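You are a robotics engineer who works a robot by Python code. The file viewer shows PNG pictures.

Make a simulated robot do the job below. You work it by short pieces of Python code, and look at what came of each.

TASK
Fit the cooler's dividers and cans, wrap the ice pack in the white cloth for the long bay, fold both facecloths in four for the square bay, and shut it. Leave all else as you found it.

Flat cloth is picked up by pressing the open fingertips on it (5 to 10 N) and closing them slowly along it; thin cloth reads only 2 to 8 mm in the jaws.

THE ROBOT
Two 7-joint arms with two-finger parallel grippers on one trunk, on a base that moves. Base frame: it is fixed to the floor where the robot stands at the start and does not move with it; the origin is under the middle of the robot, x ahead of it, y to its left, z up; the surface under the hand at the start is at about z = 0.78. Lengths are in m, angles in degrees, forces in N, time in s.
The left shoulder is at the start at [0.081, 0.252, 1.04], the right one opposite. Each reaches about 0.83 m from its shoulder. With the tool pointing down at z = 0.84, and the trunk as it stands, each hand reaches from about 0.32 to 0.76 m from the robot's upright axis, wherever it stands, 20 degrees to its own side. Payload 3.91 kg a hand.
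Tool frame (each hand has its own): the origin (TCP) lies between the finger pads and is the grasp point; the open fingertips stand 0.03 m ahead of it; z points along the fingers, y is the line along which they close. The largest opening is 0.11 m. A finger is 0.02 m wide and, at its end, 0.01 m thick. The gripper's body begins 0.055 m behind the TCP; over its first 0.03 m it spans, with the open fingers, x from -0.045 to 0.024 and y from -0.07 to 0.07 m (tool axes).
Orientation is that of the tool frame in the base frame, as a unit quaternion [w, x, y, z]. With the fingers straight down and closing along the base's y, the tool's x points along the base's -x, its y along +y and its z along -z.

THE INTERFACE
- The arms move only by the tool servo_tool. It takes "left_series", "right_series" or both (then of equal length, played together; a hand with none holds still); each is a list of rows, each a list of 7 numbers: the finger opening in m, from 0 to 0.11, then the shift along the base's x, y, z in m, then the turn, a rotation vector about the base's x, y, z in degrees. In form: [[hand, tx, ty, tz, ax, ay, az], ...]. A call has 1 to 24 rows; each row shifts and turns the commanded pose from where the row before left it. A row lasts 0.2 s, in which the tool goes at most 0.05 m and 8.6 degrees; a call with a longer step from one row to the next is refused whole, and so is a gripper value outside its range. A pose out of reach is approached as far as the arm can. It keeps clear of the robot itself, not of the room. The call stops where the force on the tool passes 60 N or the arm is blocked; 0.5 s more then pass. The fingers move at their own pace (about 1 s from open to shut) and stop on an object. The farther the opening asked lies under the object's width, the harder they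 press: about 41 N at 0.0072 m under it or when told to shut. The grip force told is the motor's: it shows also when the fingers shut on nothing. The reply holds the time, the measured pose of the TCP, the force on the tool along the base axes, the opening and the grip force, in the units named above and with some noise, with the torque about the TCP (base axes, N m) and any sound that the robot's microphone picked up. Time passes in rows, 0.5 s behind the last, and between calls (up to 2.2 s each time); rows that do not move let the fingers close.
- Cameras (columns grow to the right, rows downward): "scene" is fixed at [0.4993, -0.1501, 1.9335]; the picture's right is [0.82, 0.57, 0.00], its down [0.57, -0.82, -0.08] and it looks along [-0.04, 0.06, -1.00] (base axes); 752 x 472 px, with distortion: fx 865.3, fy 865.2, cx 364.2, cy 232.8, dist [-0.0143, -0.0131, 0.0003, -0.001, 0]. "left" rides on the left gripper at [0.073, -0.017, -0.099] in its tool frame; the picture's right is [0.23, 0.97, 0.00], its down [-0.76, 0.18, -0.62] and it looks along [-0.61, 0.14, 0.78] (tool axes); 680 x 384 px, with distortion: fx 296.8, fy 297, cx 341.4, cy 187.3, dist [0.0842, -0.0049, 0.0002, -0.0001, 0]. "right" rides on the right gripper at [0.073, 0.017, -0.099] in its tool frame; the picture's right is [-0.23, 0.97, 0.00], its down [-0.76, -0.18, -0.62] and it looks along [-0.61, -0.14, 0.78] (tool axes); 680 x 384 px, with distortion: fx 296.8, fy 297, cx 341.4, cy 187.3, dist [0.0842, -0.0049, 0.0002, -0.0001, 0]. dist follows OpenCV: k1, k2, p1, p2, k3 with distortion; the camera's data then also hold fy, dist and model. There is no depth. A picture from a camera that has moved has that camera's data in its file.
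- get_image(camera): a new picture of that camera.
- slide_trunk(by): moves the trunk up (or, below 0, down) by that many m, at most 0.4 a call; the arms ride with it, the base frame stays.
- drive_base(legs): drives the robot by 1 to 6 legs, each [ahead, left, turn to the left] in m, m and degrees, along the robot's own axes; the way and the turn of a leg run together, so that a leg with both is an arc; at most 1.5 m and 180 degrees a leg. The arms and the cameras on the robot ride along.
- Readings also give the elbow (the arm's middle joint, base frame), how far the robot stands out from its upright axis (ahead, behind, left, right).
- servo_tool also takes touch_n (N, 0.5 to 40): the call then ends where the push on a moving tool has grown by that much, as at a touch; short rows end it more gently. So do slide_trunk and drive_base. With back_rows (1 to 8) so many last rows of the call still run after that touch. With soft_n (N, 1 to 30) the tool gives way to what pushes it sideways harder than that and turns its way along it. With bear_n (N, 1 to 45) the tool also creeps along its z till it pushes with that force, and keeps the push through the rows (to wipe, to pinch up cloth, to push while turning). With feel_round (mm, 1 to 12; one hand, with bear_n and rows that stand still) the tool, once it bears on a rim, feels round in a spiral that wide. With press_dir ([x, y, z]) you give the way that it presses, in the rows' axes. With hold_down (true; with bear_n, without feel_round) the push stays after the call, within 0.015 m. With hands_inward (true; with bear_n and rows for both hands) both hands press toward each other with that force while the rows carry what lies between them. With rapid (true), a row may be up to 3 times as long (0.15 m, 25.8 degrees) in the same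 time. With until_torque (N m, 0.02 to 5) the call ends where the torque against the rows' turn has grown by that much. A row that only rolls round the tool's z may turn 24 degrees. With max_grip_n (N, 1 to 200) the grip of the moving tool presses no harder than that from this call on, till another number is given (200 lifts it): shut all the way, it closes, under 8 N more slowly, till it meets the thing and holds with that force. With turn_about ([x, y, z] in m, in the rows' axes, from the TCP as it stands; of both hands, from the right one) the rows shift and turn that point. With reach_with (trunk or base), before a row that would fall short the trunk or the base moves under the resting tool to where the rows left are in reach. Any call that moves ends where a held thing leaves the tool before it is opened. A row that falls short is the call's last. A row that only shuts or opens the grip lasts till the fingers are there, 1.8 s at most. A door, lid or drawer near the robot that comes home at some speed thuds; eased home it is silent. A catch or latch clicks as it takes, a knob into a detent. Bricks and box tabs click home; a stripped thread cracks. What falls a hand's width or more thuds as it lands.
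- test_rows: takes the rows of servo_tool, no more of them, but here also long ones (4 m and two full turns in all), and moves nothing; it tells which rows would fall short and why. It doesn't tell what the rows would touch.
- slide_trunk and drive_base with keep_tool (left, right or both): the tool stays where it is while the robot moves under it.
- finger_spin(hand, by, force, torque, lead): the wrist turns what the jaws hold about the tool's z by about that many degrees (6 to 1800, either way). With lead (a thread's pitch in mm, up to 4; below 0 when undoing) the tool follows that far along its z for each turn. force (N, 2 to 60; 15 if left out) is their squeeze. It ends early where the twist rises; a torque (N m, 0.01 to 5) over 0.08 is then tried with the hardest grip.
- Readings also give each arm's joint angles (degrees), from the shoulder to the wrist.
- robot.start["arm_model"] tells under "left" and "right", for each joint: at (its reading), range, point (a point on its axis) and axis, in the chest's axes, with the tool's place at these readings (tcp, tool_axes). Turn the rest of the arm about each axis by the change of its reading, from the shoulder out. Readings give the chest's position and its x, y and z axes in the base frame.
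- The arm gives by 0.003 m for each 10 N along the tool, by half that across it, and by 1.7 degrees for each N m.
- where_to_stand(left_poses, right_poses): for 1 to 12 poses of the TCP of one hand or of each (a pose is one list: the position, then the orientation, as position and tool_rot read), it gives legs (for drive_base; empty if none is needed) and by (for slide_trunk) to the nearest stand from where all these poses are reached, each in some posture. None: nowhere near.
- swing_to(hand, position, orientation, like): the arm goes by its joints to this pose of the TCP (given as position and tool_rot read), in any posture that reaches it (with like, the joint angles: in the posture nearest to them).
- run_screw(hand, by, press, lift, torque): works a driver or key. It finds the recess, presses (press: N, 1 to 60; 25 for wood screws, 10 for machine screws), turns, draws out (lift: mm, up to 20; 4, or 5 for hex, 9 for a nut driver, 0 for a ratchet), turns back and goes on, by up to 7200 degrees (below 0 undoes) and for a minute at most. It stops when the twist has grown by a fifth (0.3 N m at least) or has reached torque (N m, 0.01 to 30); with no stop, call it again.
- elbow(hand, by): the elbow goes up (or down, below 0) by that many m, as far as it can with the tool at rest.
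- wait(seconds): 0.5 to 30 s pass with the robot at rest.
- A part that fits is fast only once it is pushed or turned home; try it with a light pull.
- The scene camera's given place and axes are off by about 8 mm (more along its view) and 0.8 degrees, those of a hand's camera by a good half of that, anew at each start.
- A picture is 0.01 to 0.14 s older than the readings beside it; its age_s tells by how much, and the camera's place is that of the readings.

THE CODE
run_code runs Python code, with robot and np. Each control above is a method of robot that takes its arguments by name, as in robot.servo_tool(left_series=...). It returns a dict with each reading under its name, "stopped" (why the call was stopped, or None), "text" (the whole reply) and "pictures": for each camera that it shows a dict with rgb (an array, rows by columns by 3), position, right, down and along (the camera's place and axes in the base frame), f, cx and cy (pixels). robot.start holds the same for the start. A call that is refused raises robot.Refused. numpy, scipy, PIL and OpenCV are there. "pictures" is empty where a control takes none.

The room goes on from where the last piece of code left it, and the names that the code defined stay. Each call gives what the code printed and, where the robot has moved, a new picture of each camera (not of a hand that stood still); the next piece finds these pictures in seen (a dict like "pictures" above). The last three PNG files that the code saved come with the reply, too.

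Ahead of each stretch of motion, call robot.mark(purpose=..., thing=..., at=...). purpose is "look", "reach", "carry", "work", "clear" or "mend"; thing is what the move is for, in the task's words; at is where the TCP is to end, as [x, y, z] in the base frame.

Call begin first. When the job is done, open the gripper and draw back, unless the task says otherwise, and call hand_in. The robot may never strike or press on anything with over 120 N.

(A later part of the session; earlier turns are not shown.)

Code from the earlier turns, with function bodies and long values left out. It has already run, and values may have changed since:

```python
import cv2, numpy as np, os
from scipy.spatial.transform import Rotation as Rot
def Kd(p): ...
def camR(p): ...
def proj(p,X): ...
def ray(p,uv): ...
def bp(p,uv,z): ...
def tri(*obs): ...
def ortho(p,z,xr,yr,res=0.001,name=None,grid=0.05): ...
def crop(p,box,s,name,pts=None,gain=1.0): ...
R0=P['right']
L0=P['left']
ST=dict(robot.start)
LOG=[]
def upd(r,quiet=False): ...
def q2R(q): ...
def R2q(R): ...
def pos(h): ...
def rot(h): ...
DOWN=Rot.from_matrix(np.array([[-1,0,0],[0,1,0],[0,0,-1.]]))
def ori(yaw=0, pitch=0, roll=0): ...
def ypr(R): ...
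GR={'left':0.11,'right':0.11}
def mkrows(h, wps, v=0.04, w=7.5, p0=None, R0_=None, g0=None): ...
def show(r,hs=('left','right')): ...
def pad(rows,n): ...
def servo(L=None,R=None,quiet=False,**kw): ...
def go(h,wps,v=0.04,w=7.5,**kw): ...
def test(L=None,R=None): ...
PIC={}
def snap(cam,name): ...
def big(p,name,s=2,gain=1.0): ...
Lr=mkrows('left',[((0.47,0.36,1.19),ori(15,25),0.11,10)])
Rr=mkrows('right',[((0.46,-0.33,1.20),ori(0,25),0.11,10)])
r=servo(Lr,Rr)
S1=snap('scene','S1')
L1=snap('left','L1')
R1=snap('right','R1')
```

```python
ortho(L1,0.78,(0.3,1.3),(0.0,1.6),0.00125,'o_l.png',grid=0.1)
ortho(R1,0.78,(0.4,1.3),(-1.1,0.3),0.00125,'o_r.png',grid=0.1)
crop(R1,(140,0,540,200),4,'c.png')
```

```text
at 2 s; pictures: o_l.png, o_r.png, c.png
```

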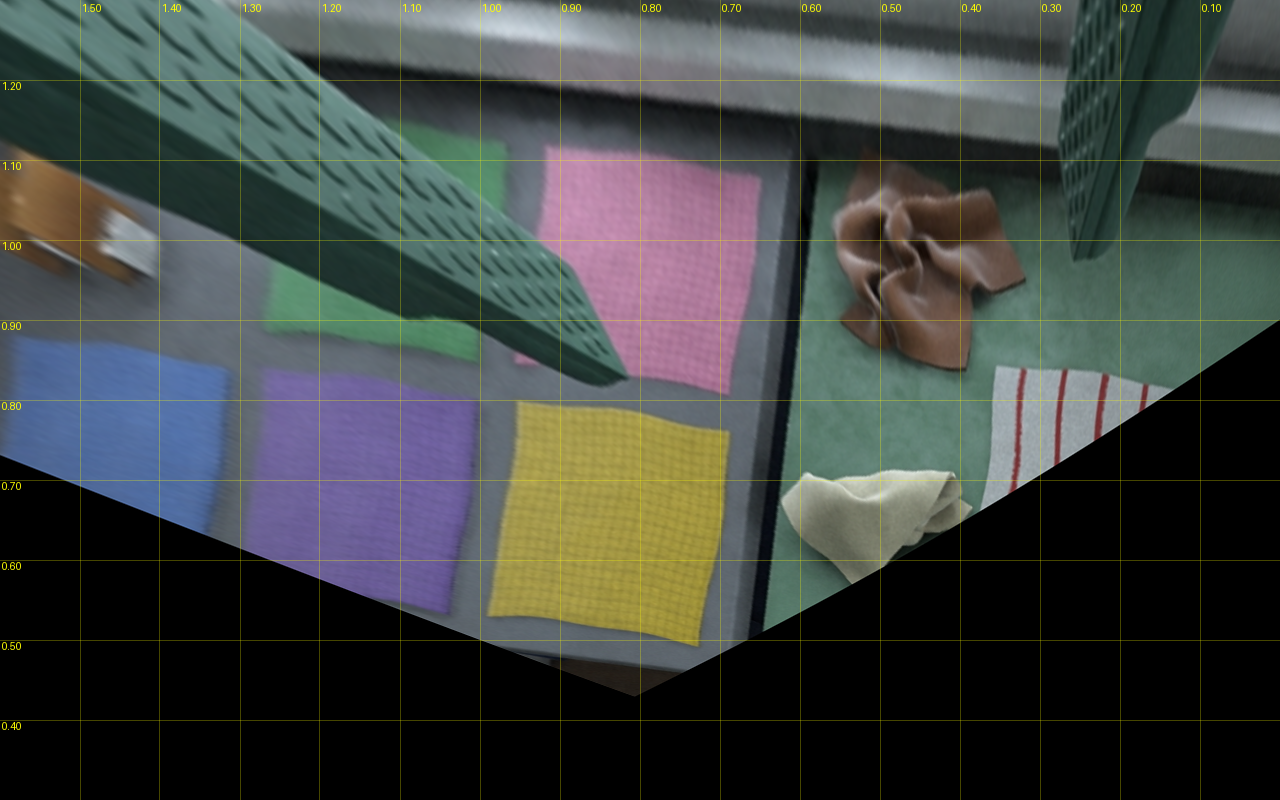

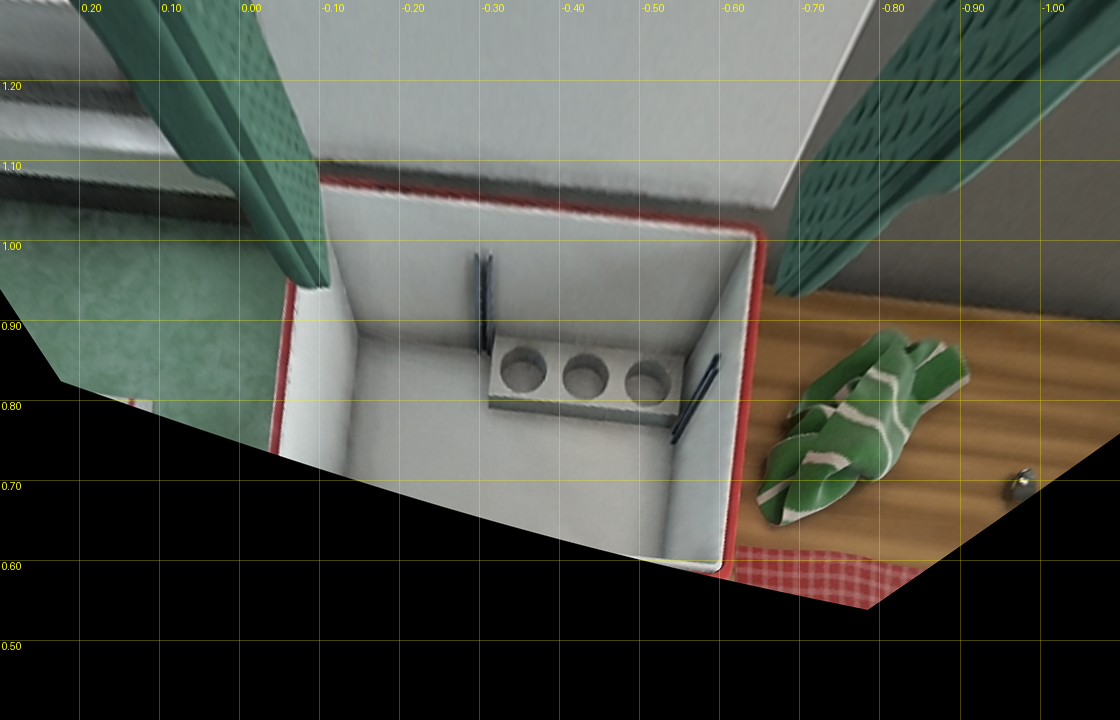

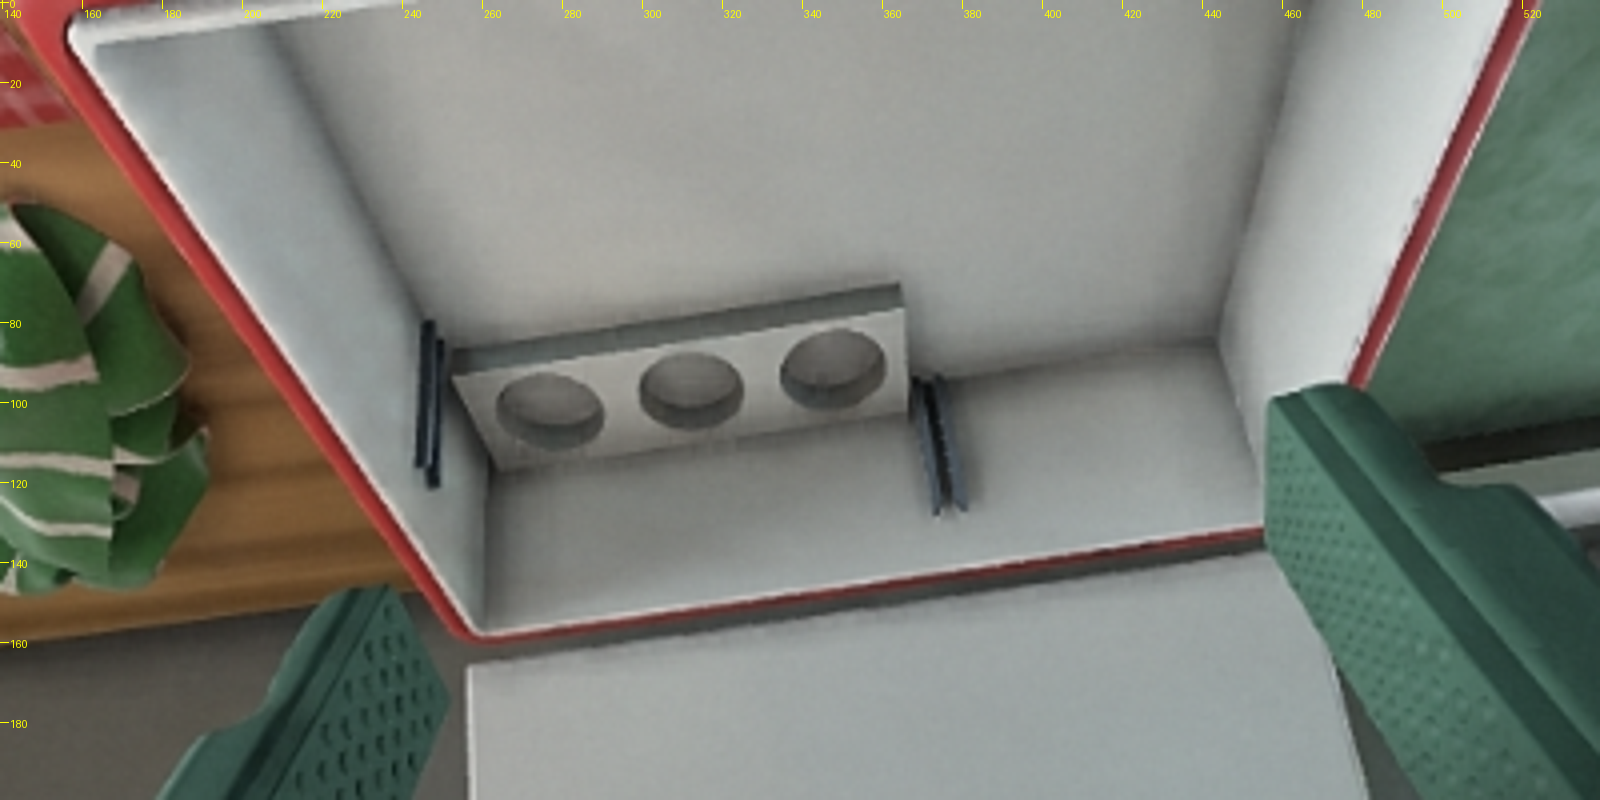

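```python
crop(L1,(230,0,460,170),6,'a.png',gain=1.2)
crop(L1,(400,0,680,270),4.5,'b.png',gain=1.2)
crop(S1,(170,280,470,472),5,'c.png',gain=1.3)
print('long top L',tri((S1,(327.5,317)),(R0,(510,111))))
print('short top L',tri((S1,(255,323)),(R0,(411.5,18))))
print('ice corner',tri((S1,(346,286)),(R0,(522,54))))
print('ice corner2',tri((S1,(442,215)),(L0,(190,63))))
print('cooler corner',tri((S1,(433,309)),(R0,(642,226))))
print('cloth far corner',tri((S1,(675.5,267.5)),(R1,(611,7))))
print('can2 top',tri((S1,(528,160)),(L0,(317.5,204))))
print('can1 top',tri((S1,(460,109.5)),(L0,(362,52))))
```

```text
long top L (array([ 0.47461609, -0.19342829,  0.86327761]), [0.0011, 0.0011])
short top L (array([ 0.40353169, -0.25388219,  0.83315741]), [0.0017, 0.0017])
ice corner (array([ 0.46920982, -0.14902132,  0.77529238]), [0.0012, 0.0012])
ice corner2 (array([ 0.50944066, -0.00925394,  0.824329  ]), [0.011, 0.011])
cooler corner (array([ 0.57166106, -0.11140308,  0.90504434]), [0.0002, 0.0002])
cloth far corner (array([0.81825266, 0.1309509 , 0.76139195]), [0.0027, 0.0027])
can2 top (array([0.56373488, 0.09632655, 0.87598807]), [0.0112, 0.0112])
can1 top (array([0.45661977, 0.09861162, 0.88377747]), [0.0118, 0.0118])
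at 2 s; pictures: a.png, b.png, c.png
```

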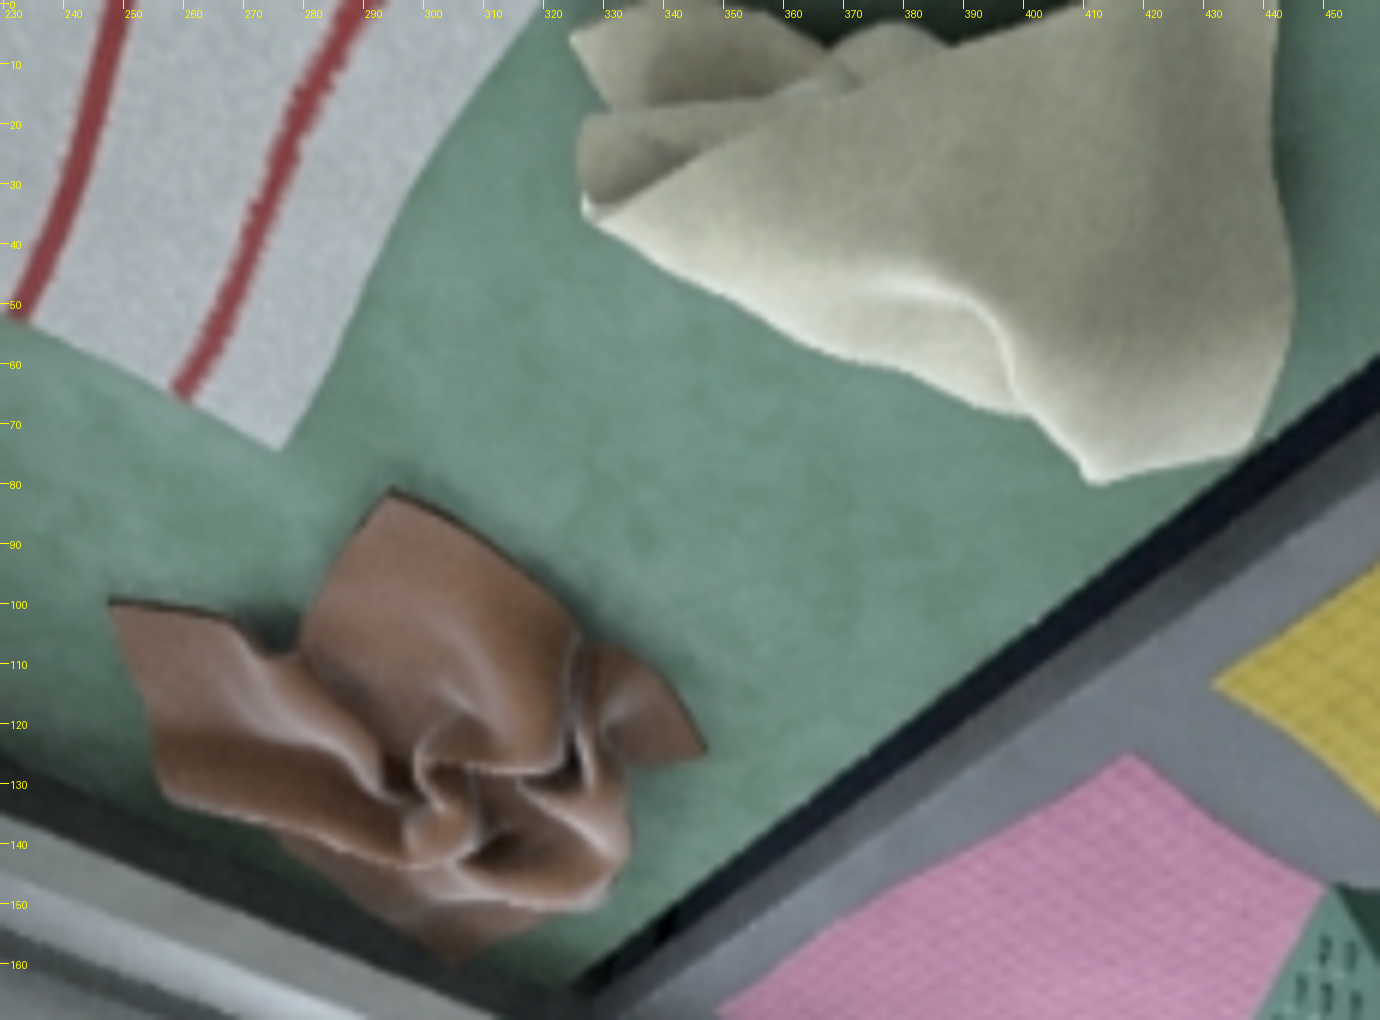

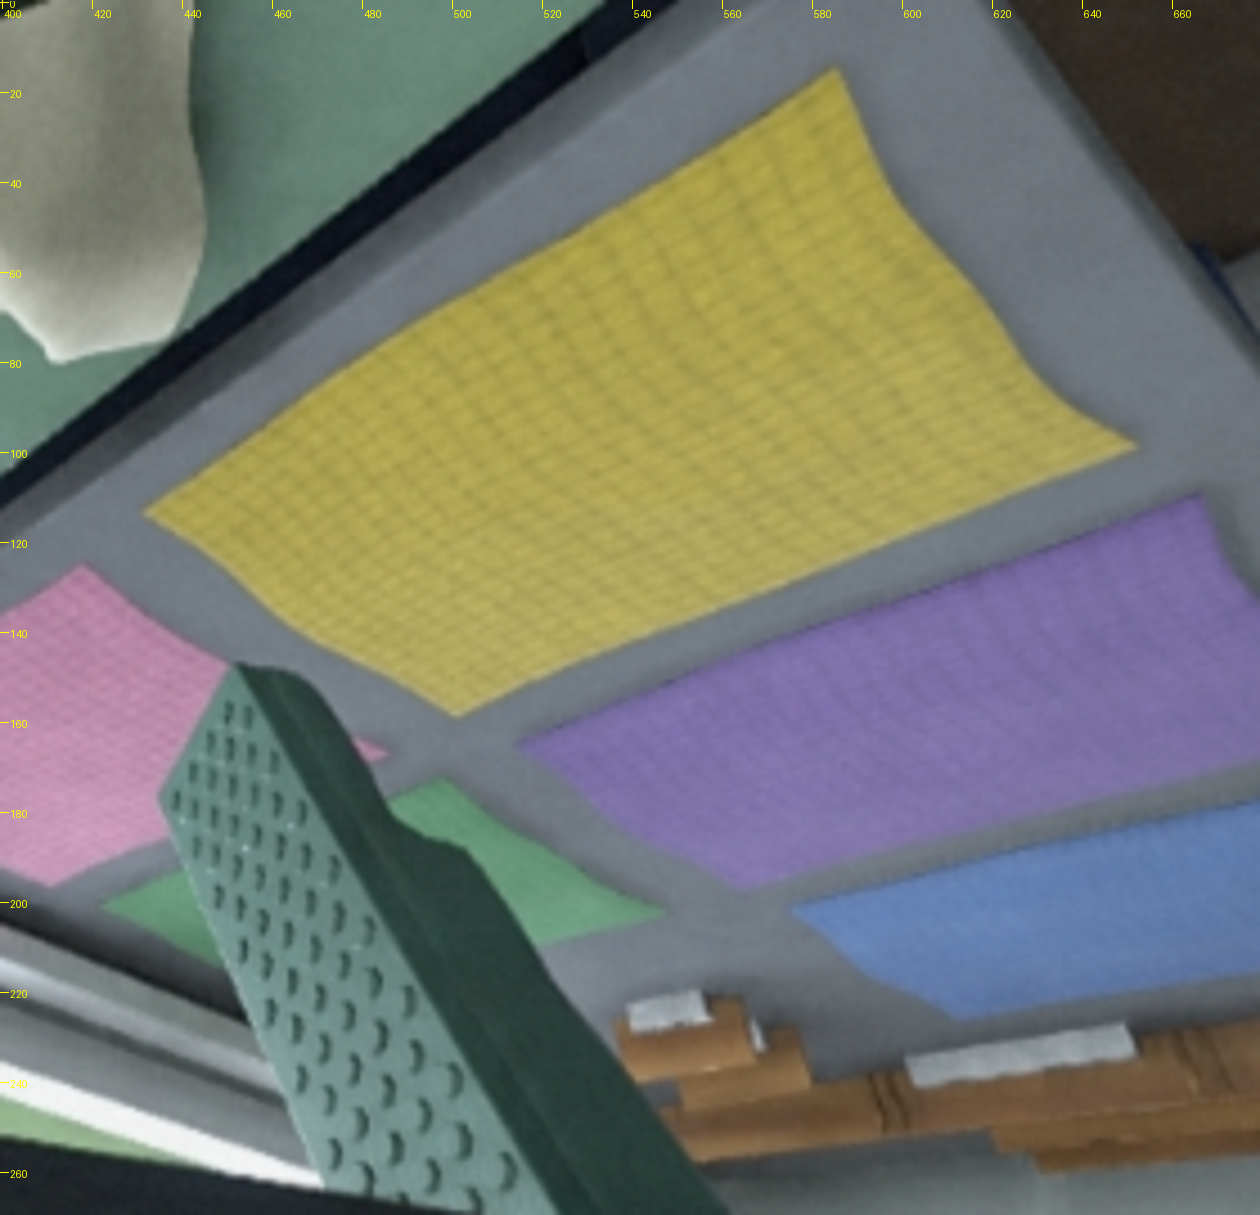

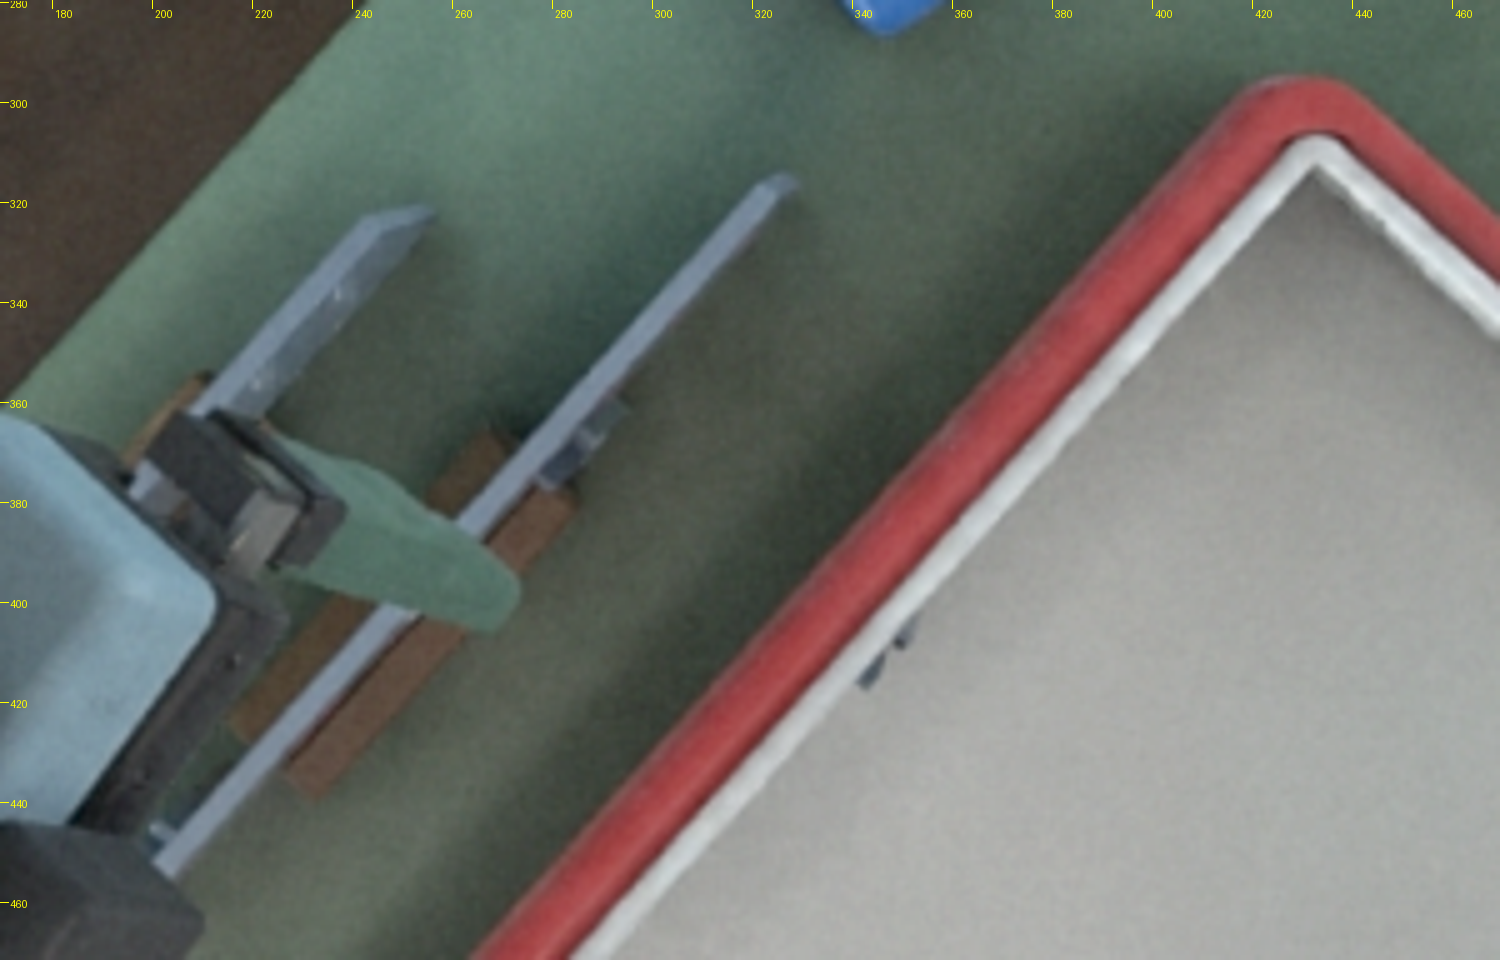

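```python
Rr=mkrows('right',[((0.465,-0.37,1.13),ori(-90,18),0.08)])
r=test(None,Rr)
if 'every' in r['text']:
    robot.mark(purpose='reach',thing='long divider',at=[0.465,-0.37,1.13])
    servo(None,Rr)
    R2=snap('right','R2'); S2=snap('scene','S2'); big(R2,'a.png')
    ortho(R2,0.78,(-0.1,1.1),(-1.6,-0.2),0.00125,'o_r.png',grid=0.1)
```

```text
right hand would fall short: row 7, 8, 9, 10, 11, 12 (row 7: joint 1, 6 at its end (1 is at the shoulder); short by 0.006 m and 8.0 degrees; another posture of the arm reaches the last pose; with reach_with the robot looks for a place from which the rows are in reach)
at 2 s; pictures: scene
```

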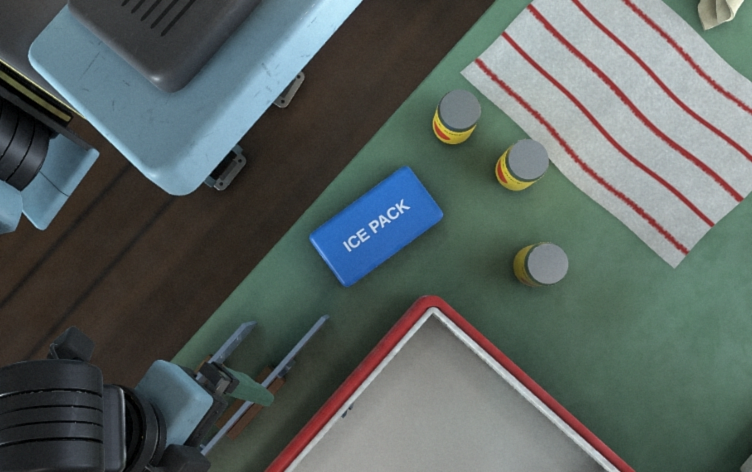

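```python
def T(L=None,R=None):
    a={}
    n=max(len(L or []),len(R or []))
    if L:a['left_series']=pad(L,n)
    if R:a['right_series']=pad(R,n)
    return robot.test_rows(**a)['text']
for p_,o_ in [((0.465,-0.37,1.10),ori(-90,15,15)),((0.465,-0.37,1.12),ori(-90,18,20)),((0.465,-0.37,1.06),ori(-90,15,5)),((0.465,-0.37,1.05),ori(-96,0,0)),((0.465,-0.37,1.10),ori(-96,0,0))]:
    print(p_,ypr(o_),T(None,mkrows('right',[(p_,o_,0.08)])))
```

```text
(0.465, -0.37, 1.1) [-90.  15.  15.] every row is in reach
(0.465, -0.37, 1.12) [-90.  18.  20.] every row is in reach
(0.465, -0.37, 1.06) [-90.  15.   5.] every row is in reach
(0.465, -0.37, 1.05) [-96.  -0.   0.] every row is in reach
(0.465, -0.37, 1.1) [-96.  -0.   0.] every row is in reach
at 2 s; pictures: scene
```

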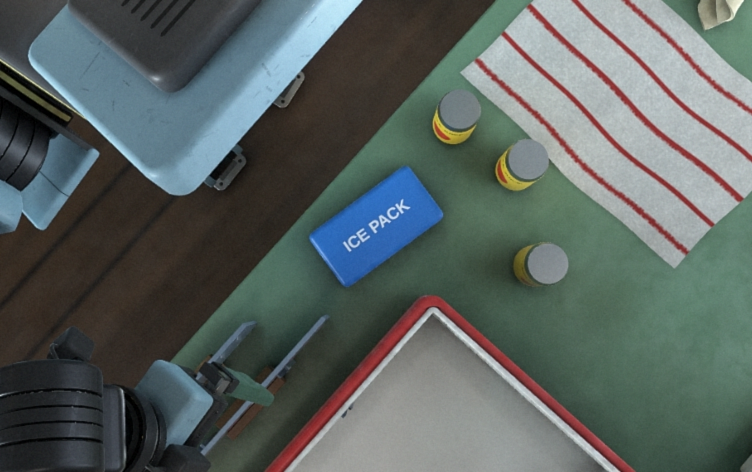

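```python
robot.mark(purpose='reach',thing='long divider',at=[0.465,-0.37,1.11])
go('right',[((0.465,-0.37,1.11),ori(-88,16,15),0.09)])
R2=snap('right','R2'); S2=snap('scene','S2'); big(R2,'a.png')
ortho(R2,0.77,(-0.1,1.1),(-1.6,-0.2),0.00125,'o_r.png',grid=0.1)
```

```text
t 5.4 stopped: None
  right [ 0.4657 -0.3704  1.1098] ypr [-87.7  16.3  14.7] F [0.4, -0.2, -0.1] T [0.03, 0.04, -0.02] w 0.09 gf 0.1 
    q [157.9, 61.0, -87.5, 108.9, 94.2, -115.9, 129.8] elb [0.235, -0.5279, 1.147]
   right joints allow a turn about the tool's z of [40.0, -300.0]
at 5 s; pictures: scene, right, a.png, o_r.png
```

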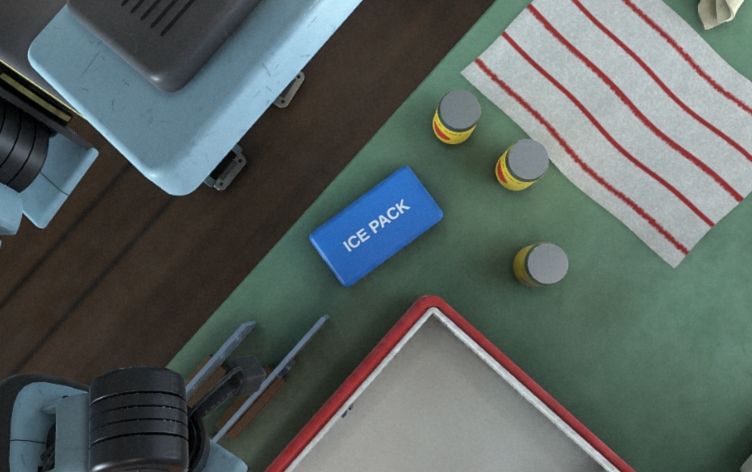

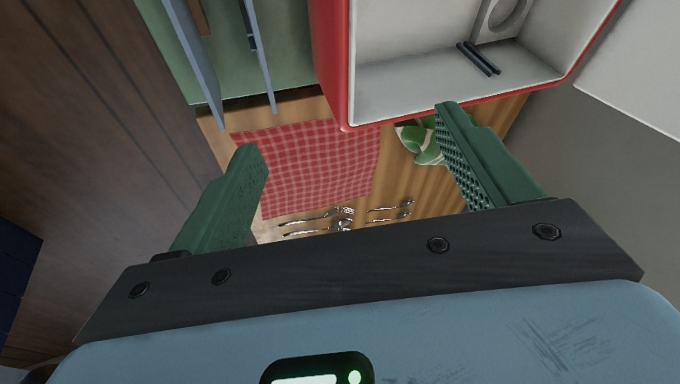

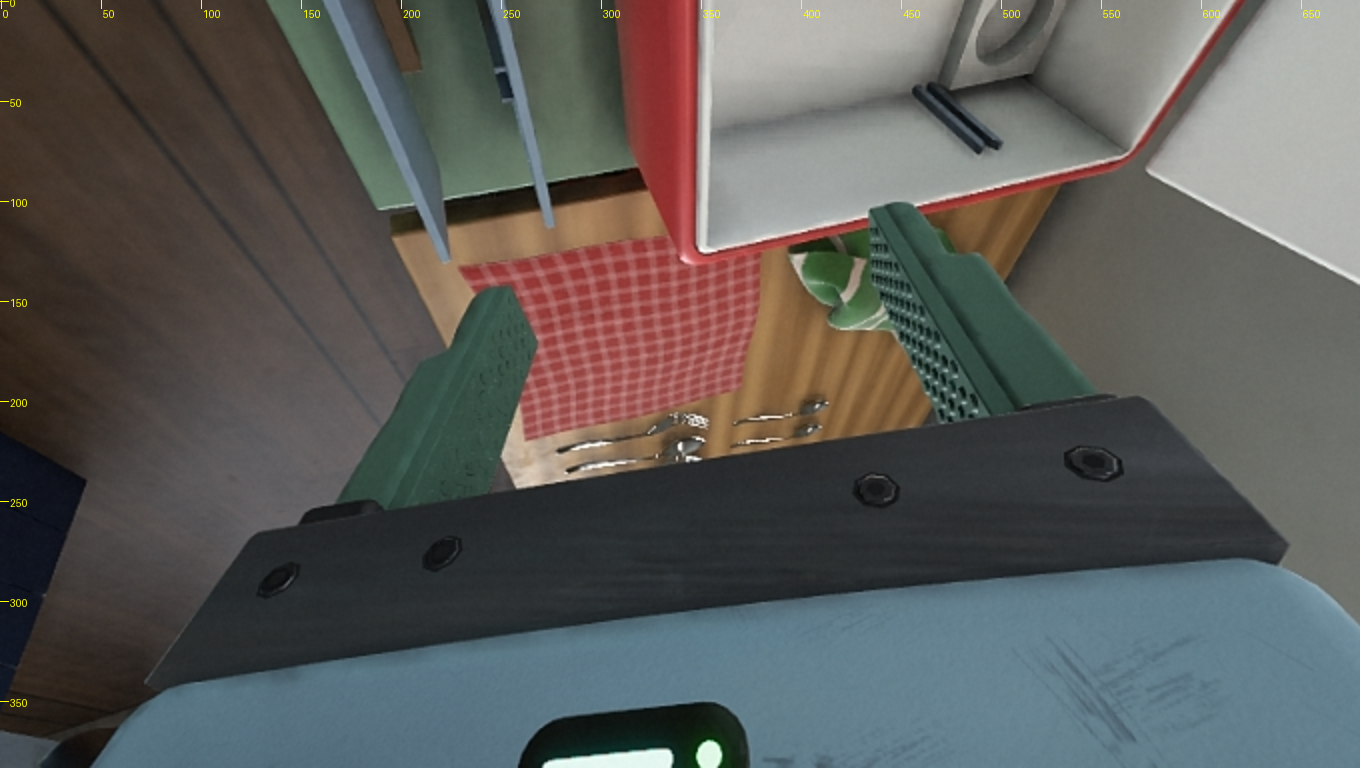

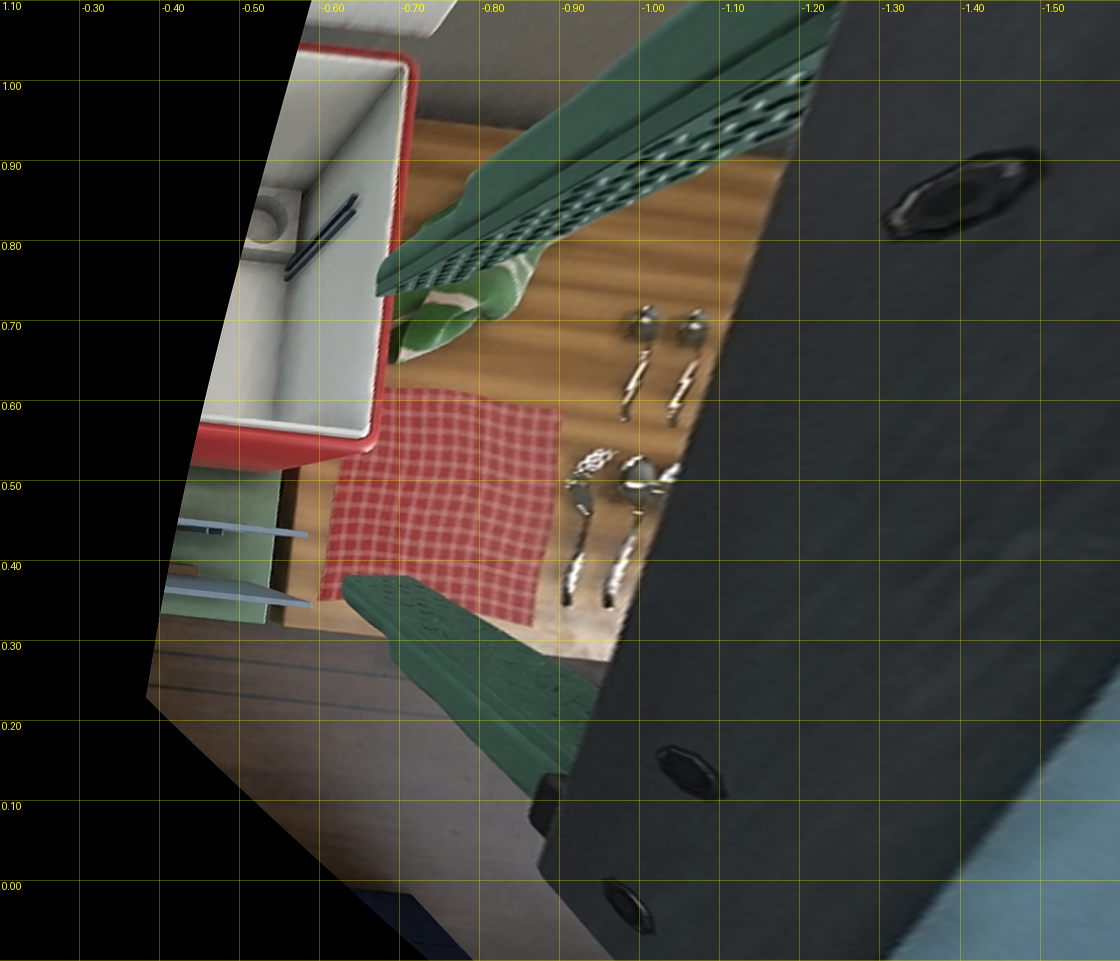

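```python
crop(R2,(420,0,600,110),8,'a.png')
crop(R2,(150,0,380,150),6,'b.png')
crop(R1,(225,60,405,180),8,'c.png')
print(ST['stands out'],ST['chest position'],ST['trunk travel left (down, up)'])
```

```text
[0.53, 0.32, 0.59, 0.6] [0.0638, -0.0, 1.0508] [-0.301, 0.213]
at 5 s; pictures: a.png, b.png, c.png
```

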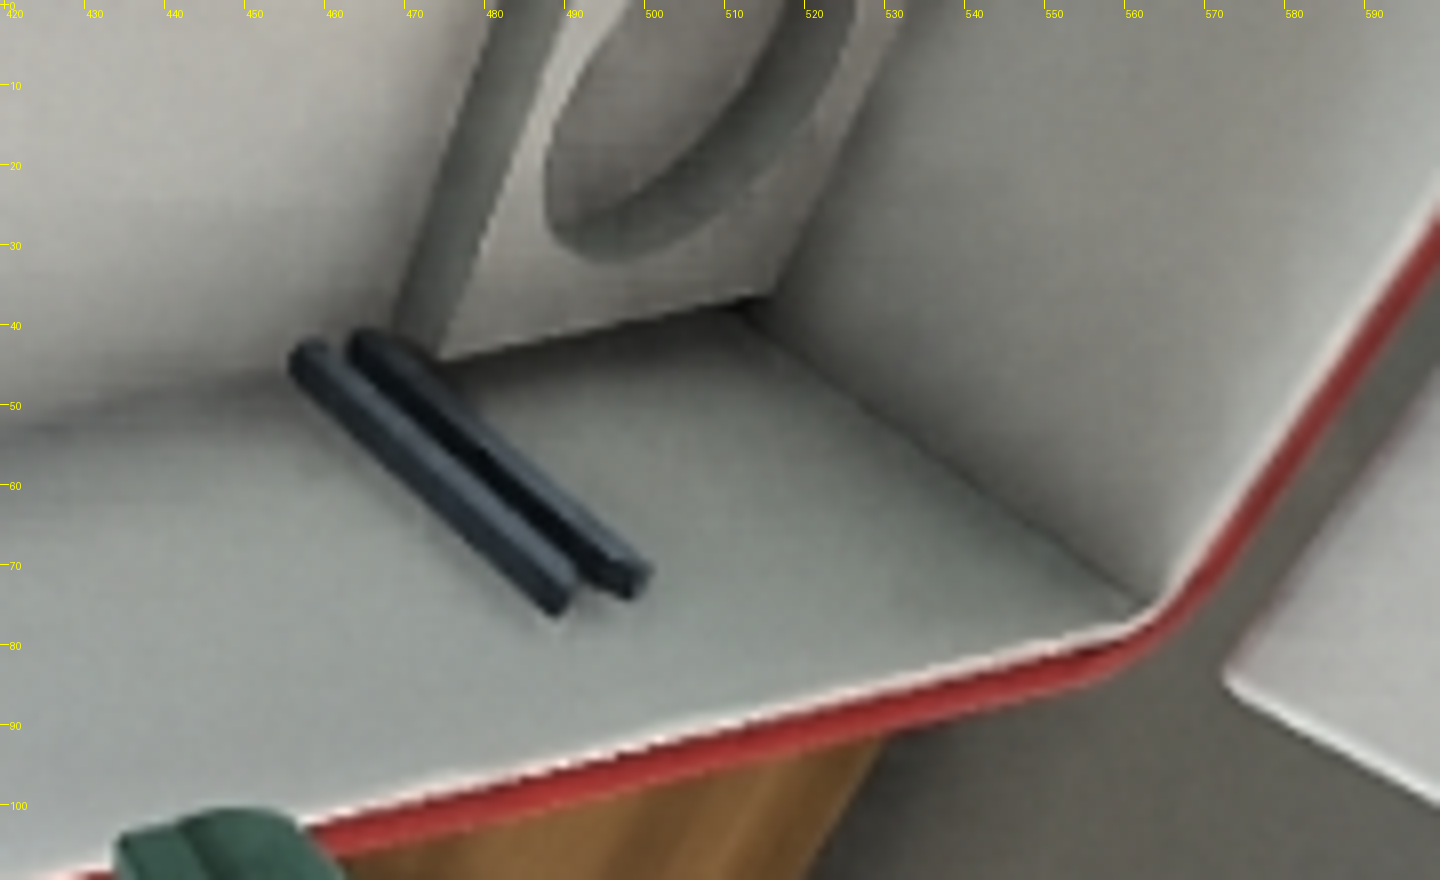

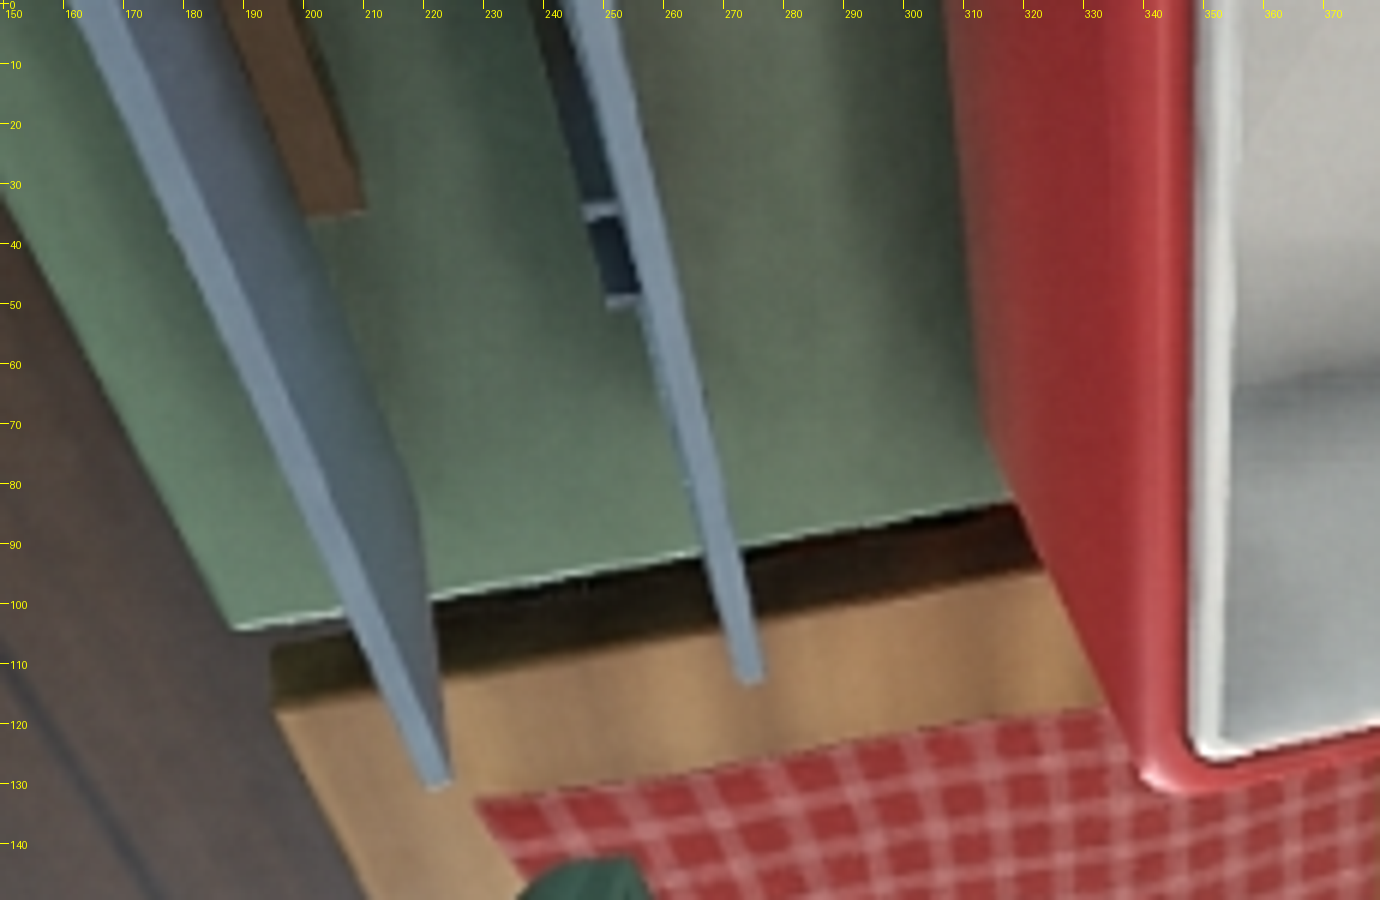

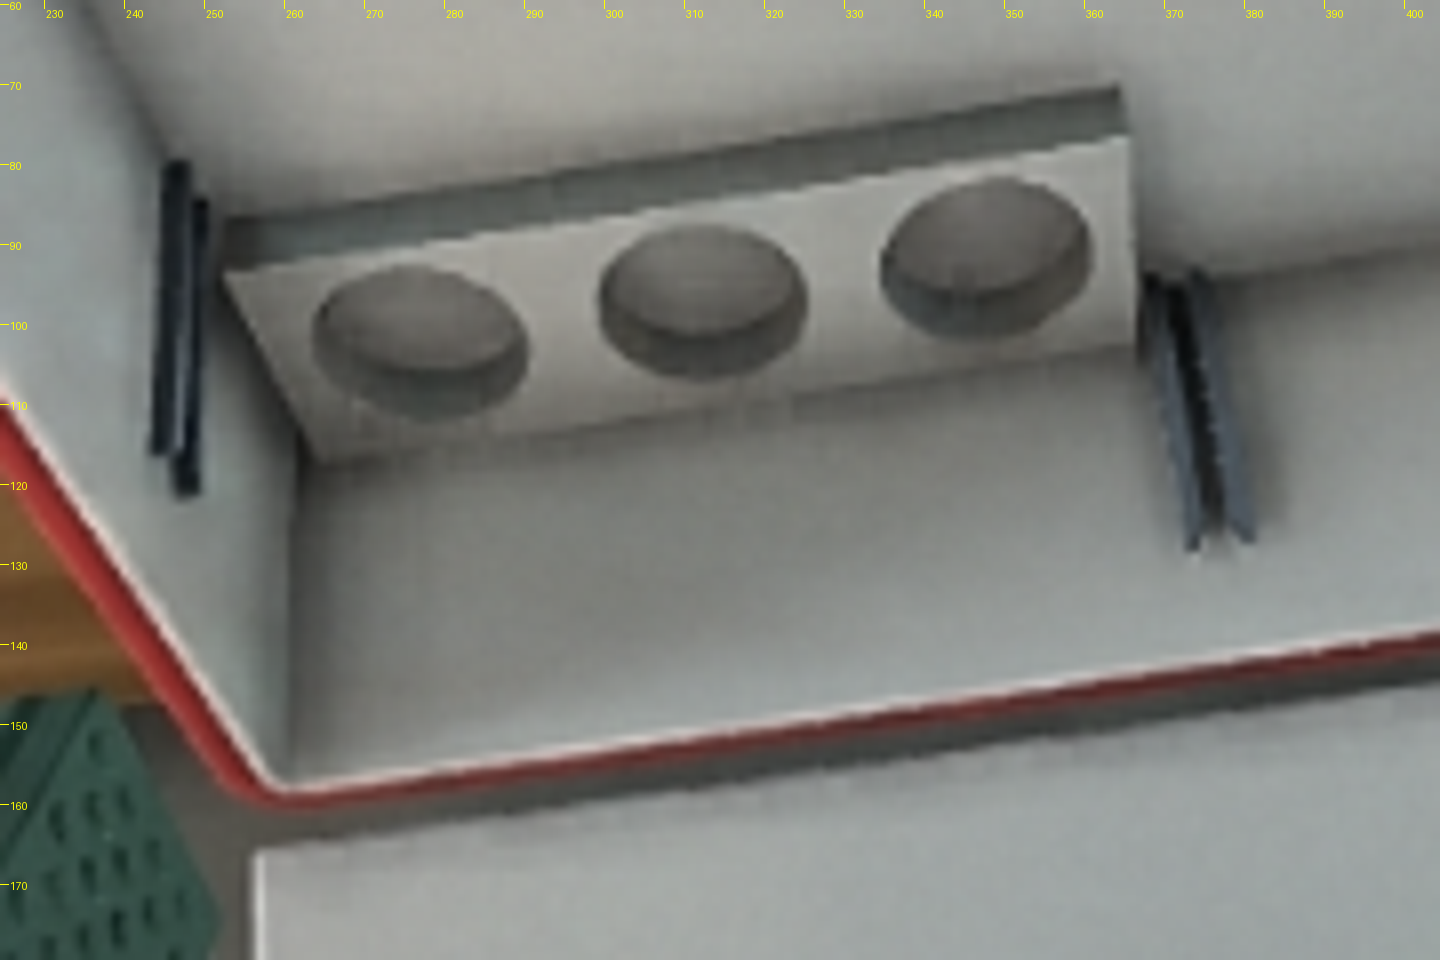

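```python
crop(R0,(0,0,270,170),6,'a.png',gain=1.2)
crop(R0,(330,0,560,160),6,'b.png',gain=1.2)
crop(S2,(170,290,400,472),6,'c.png',gain=1.3)
```

```text
at 5 s; pictures: a.png, b.png, c.png
```

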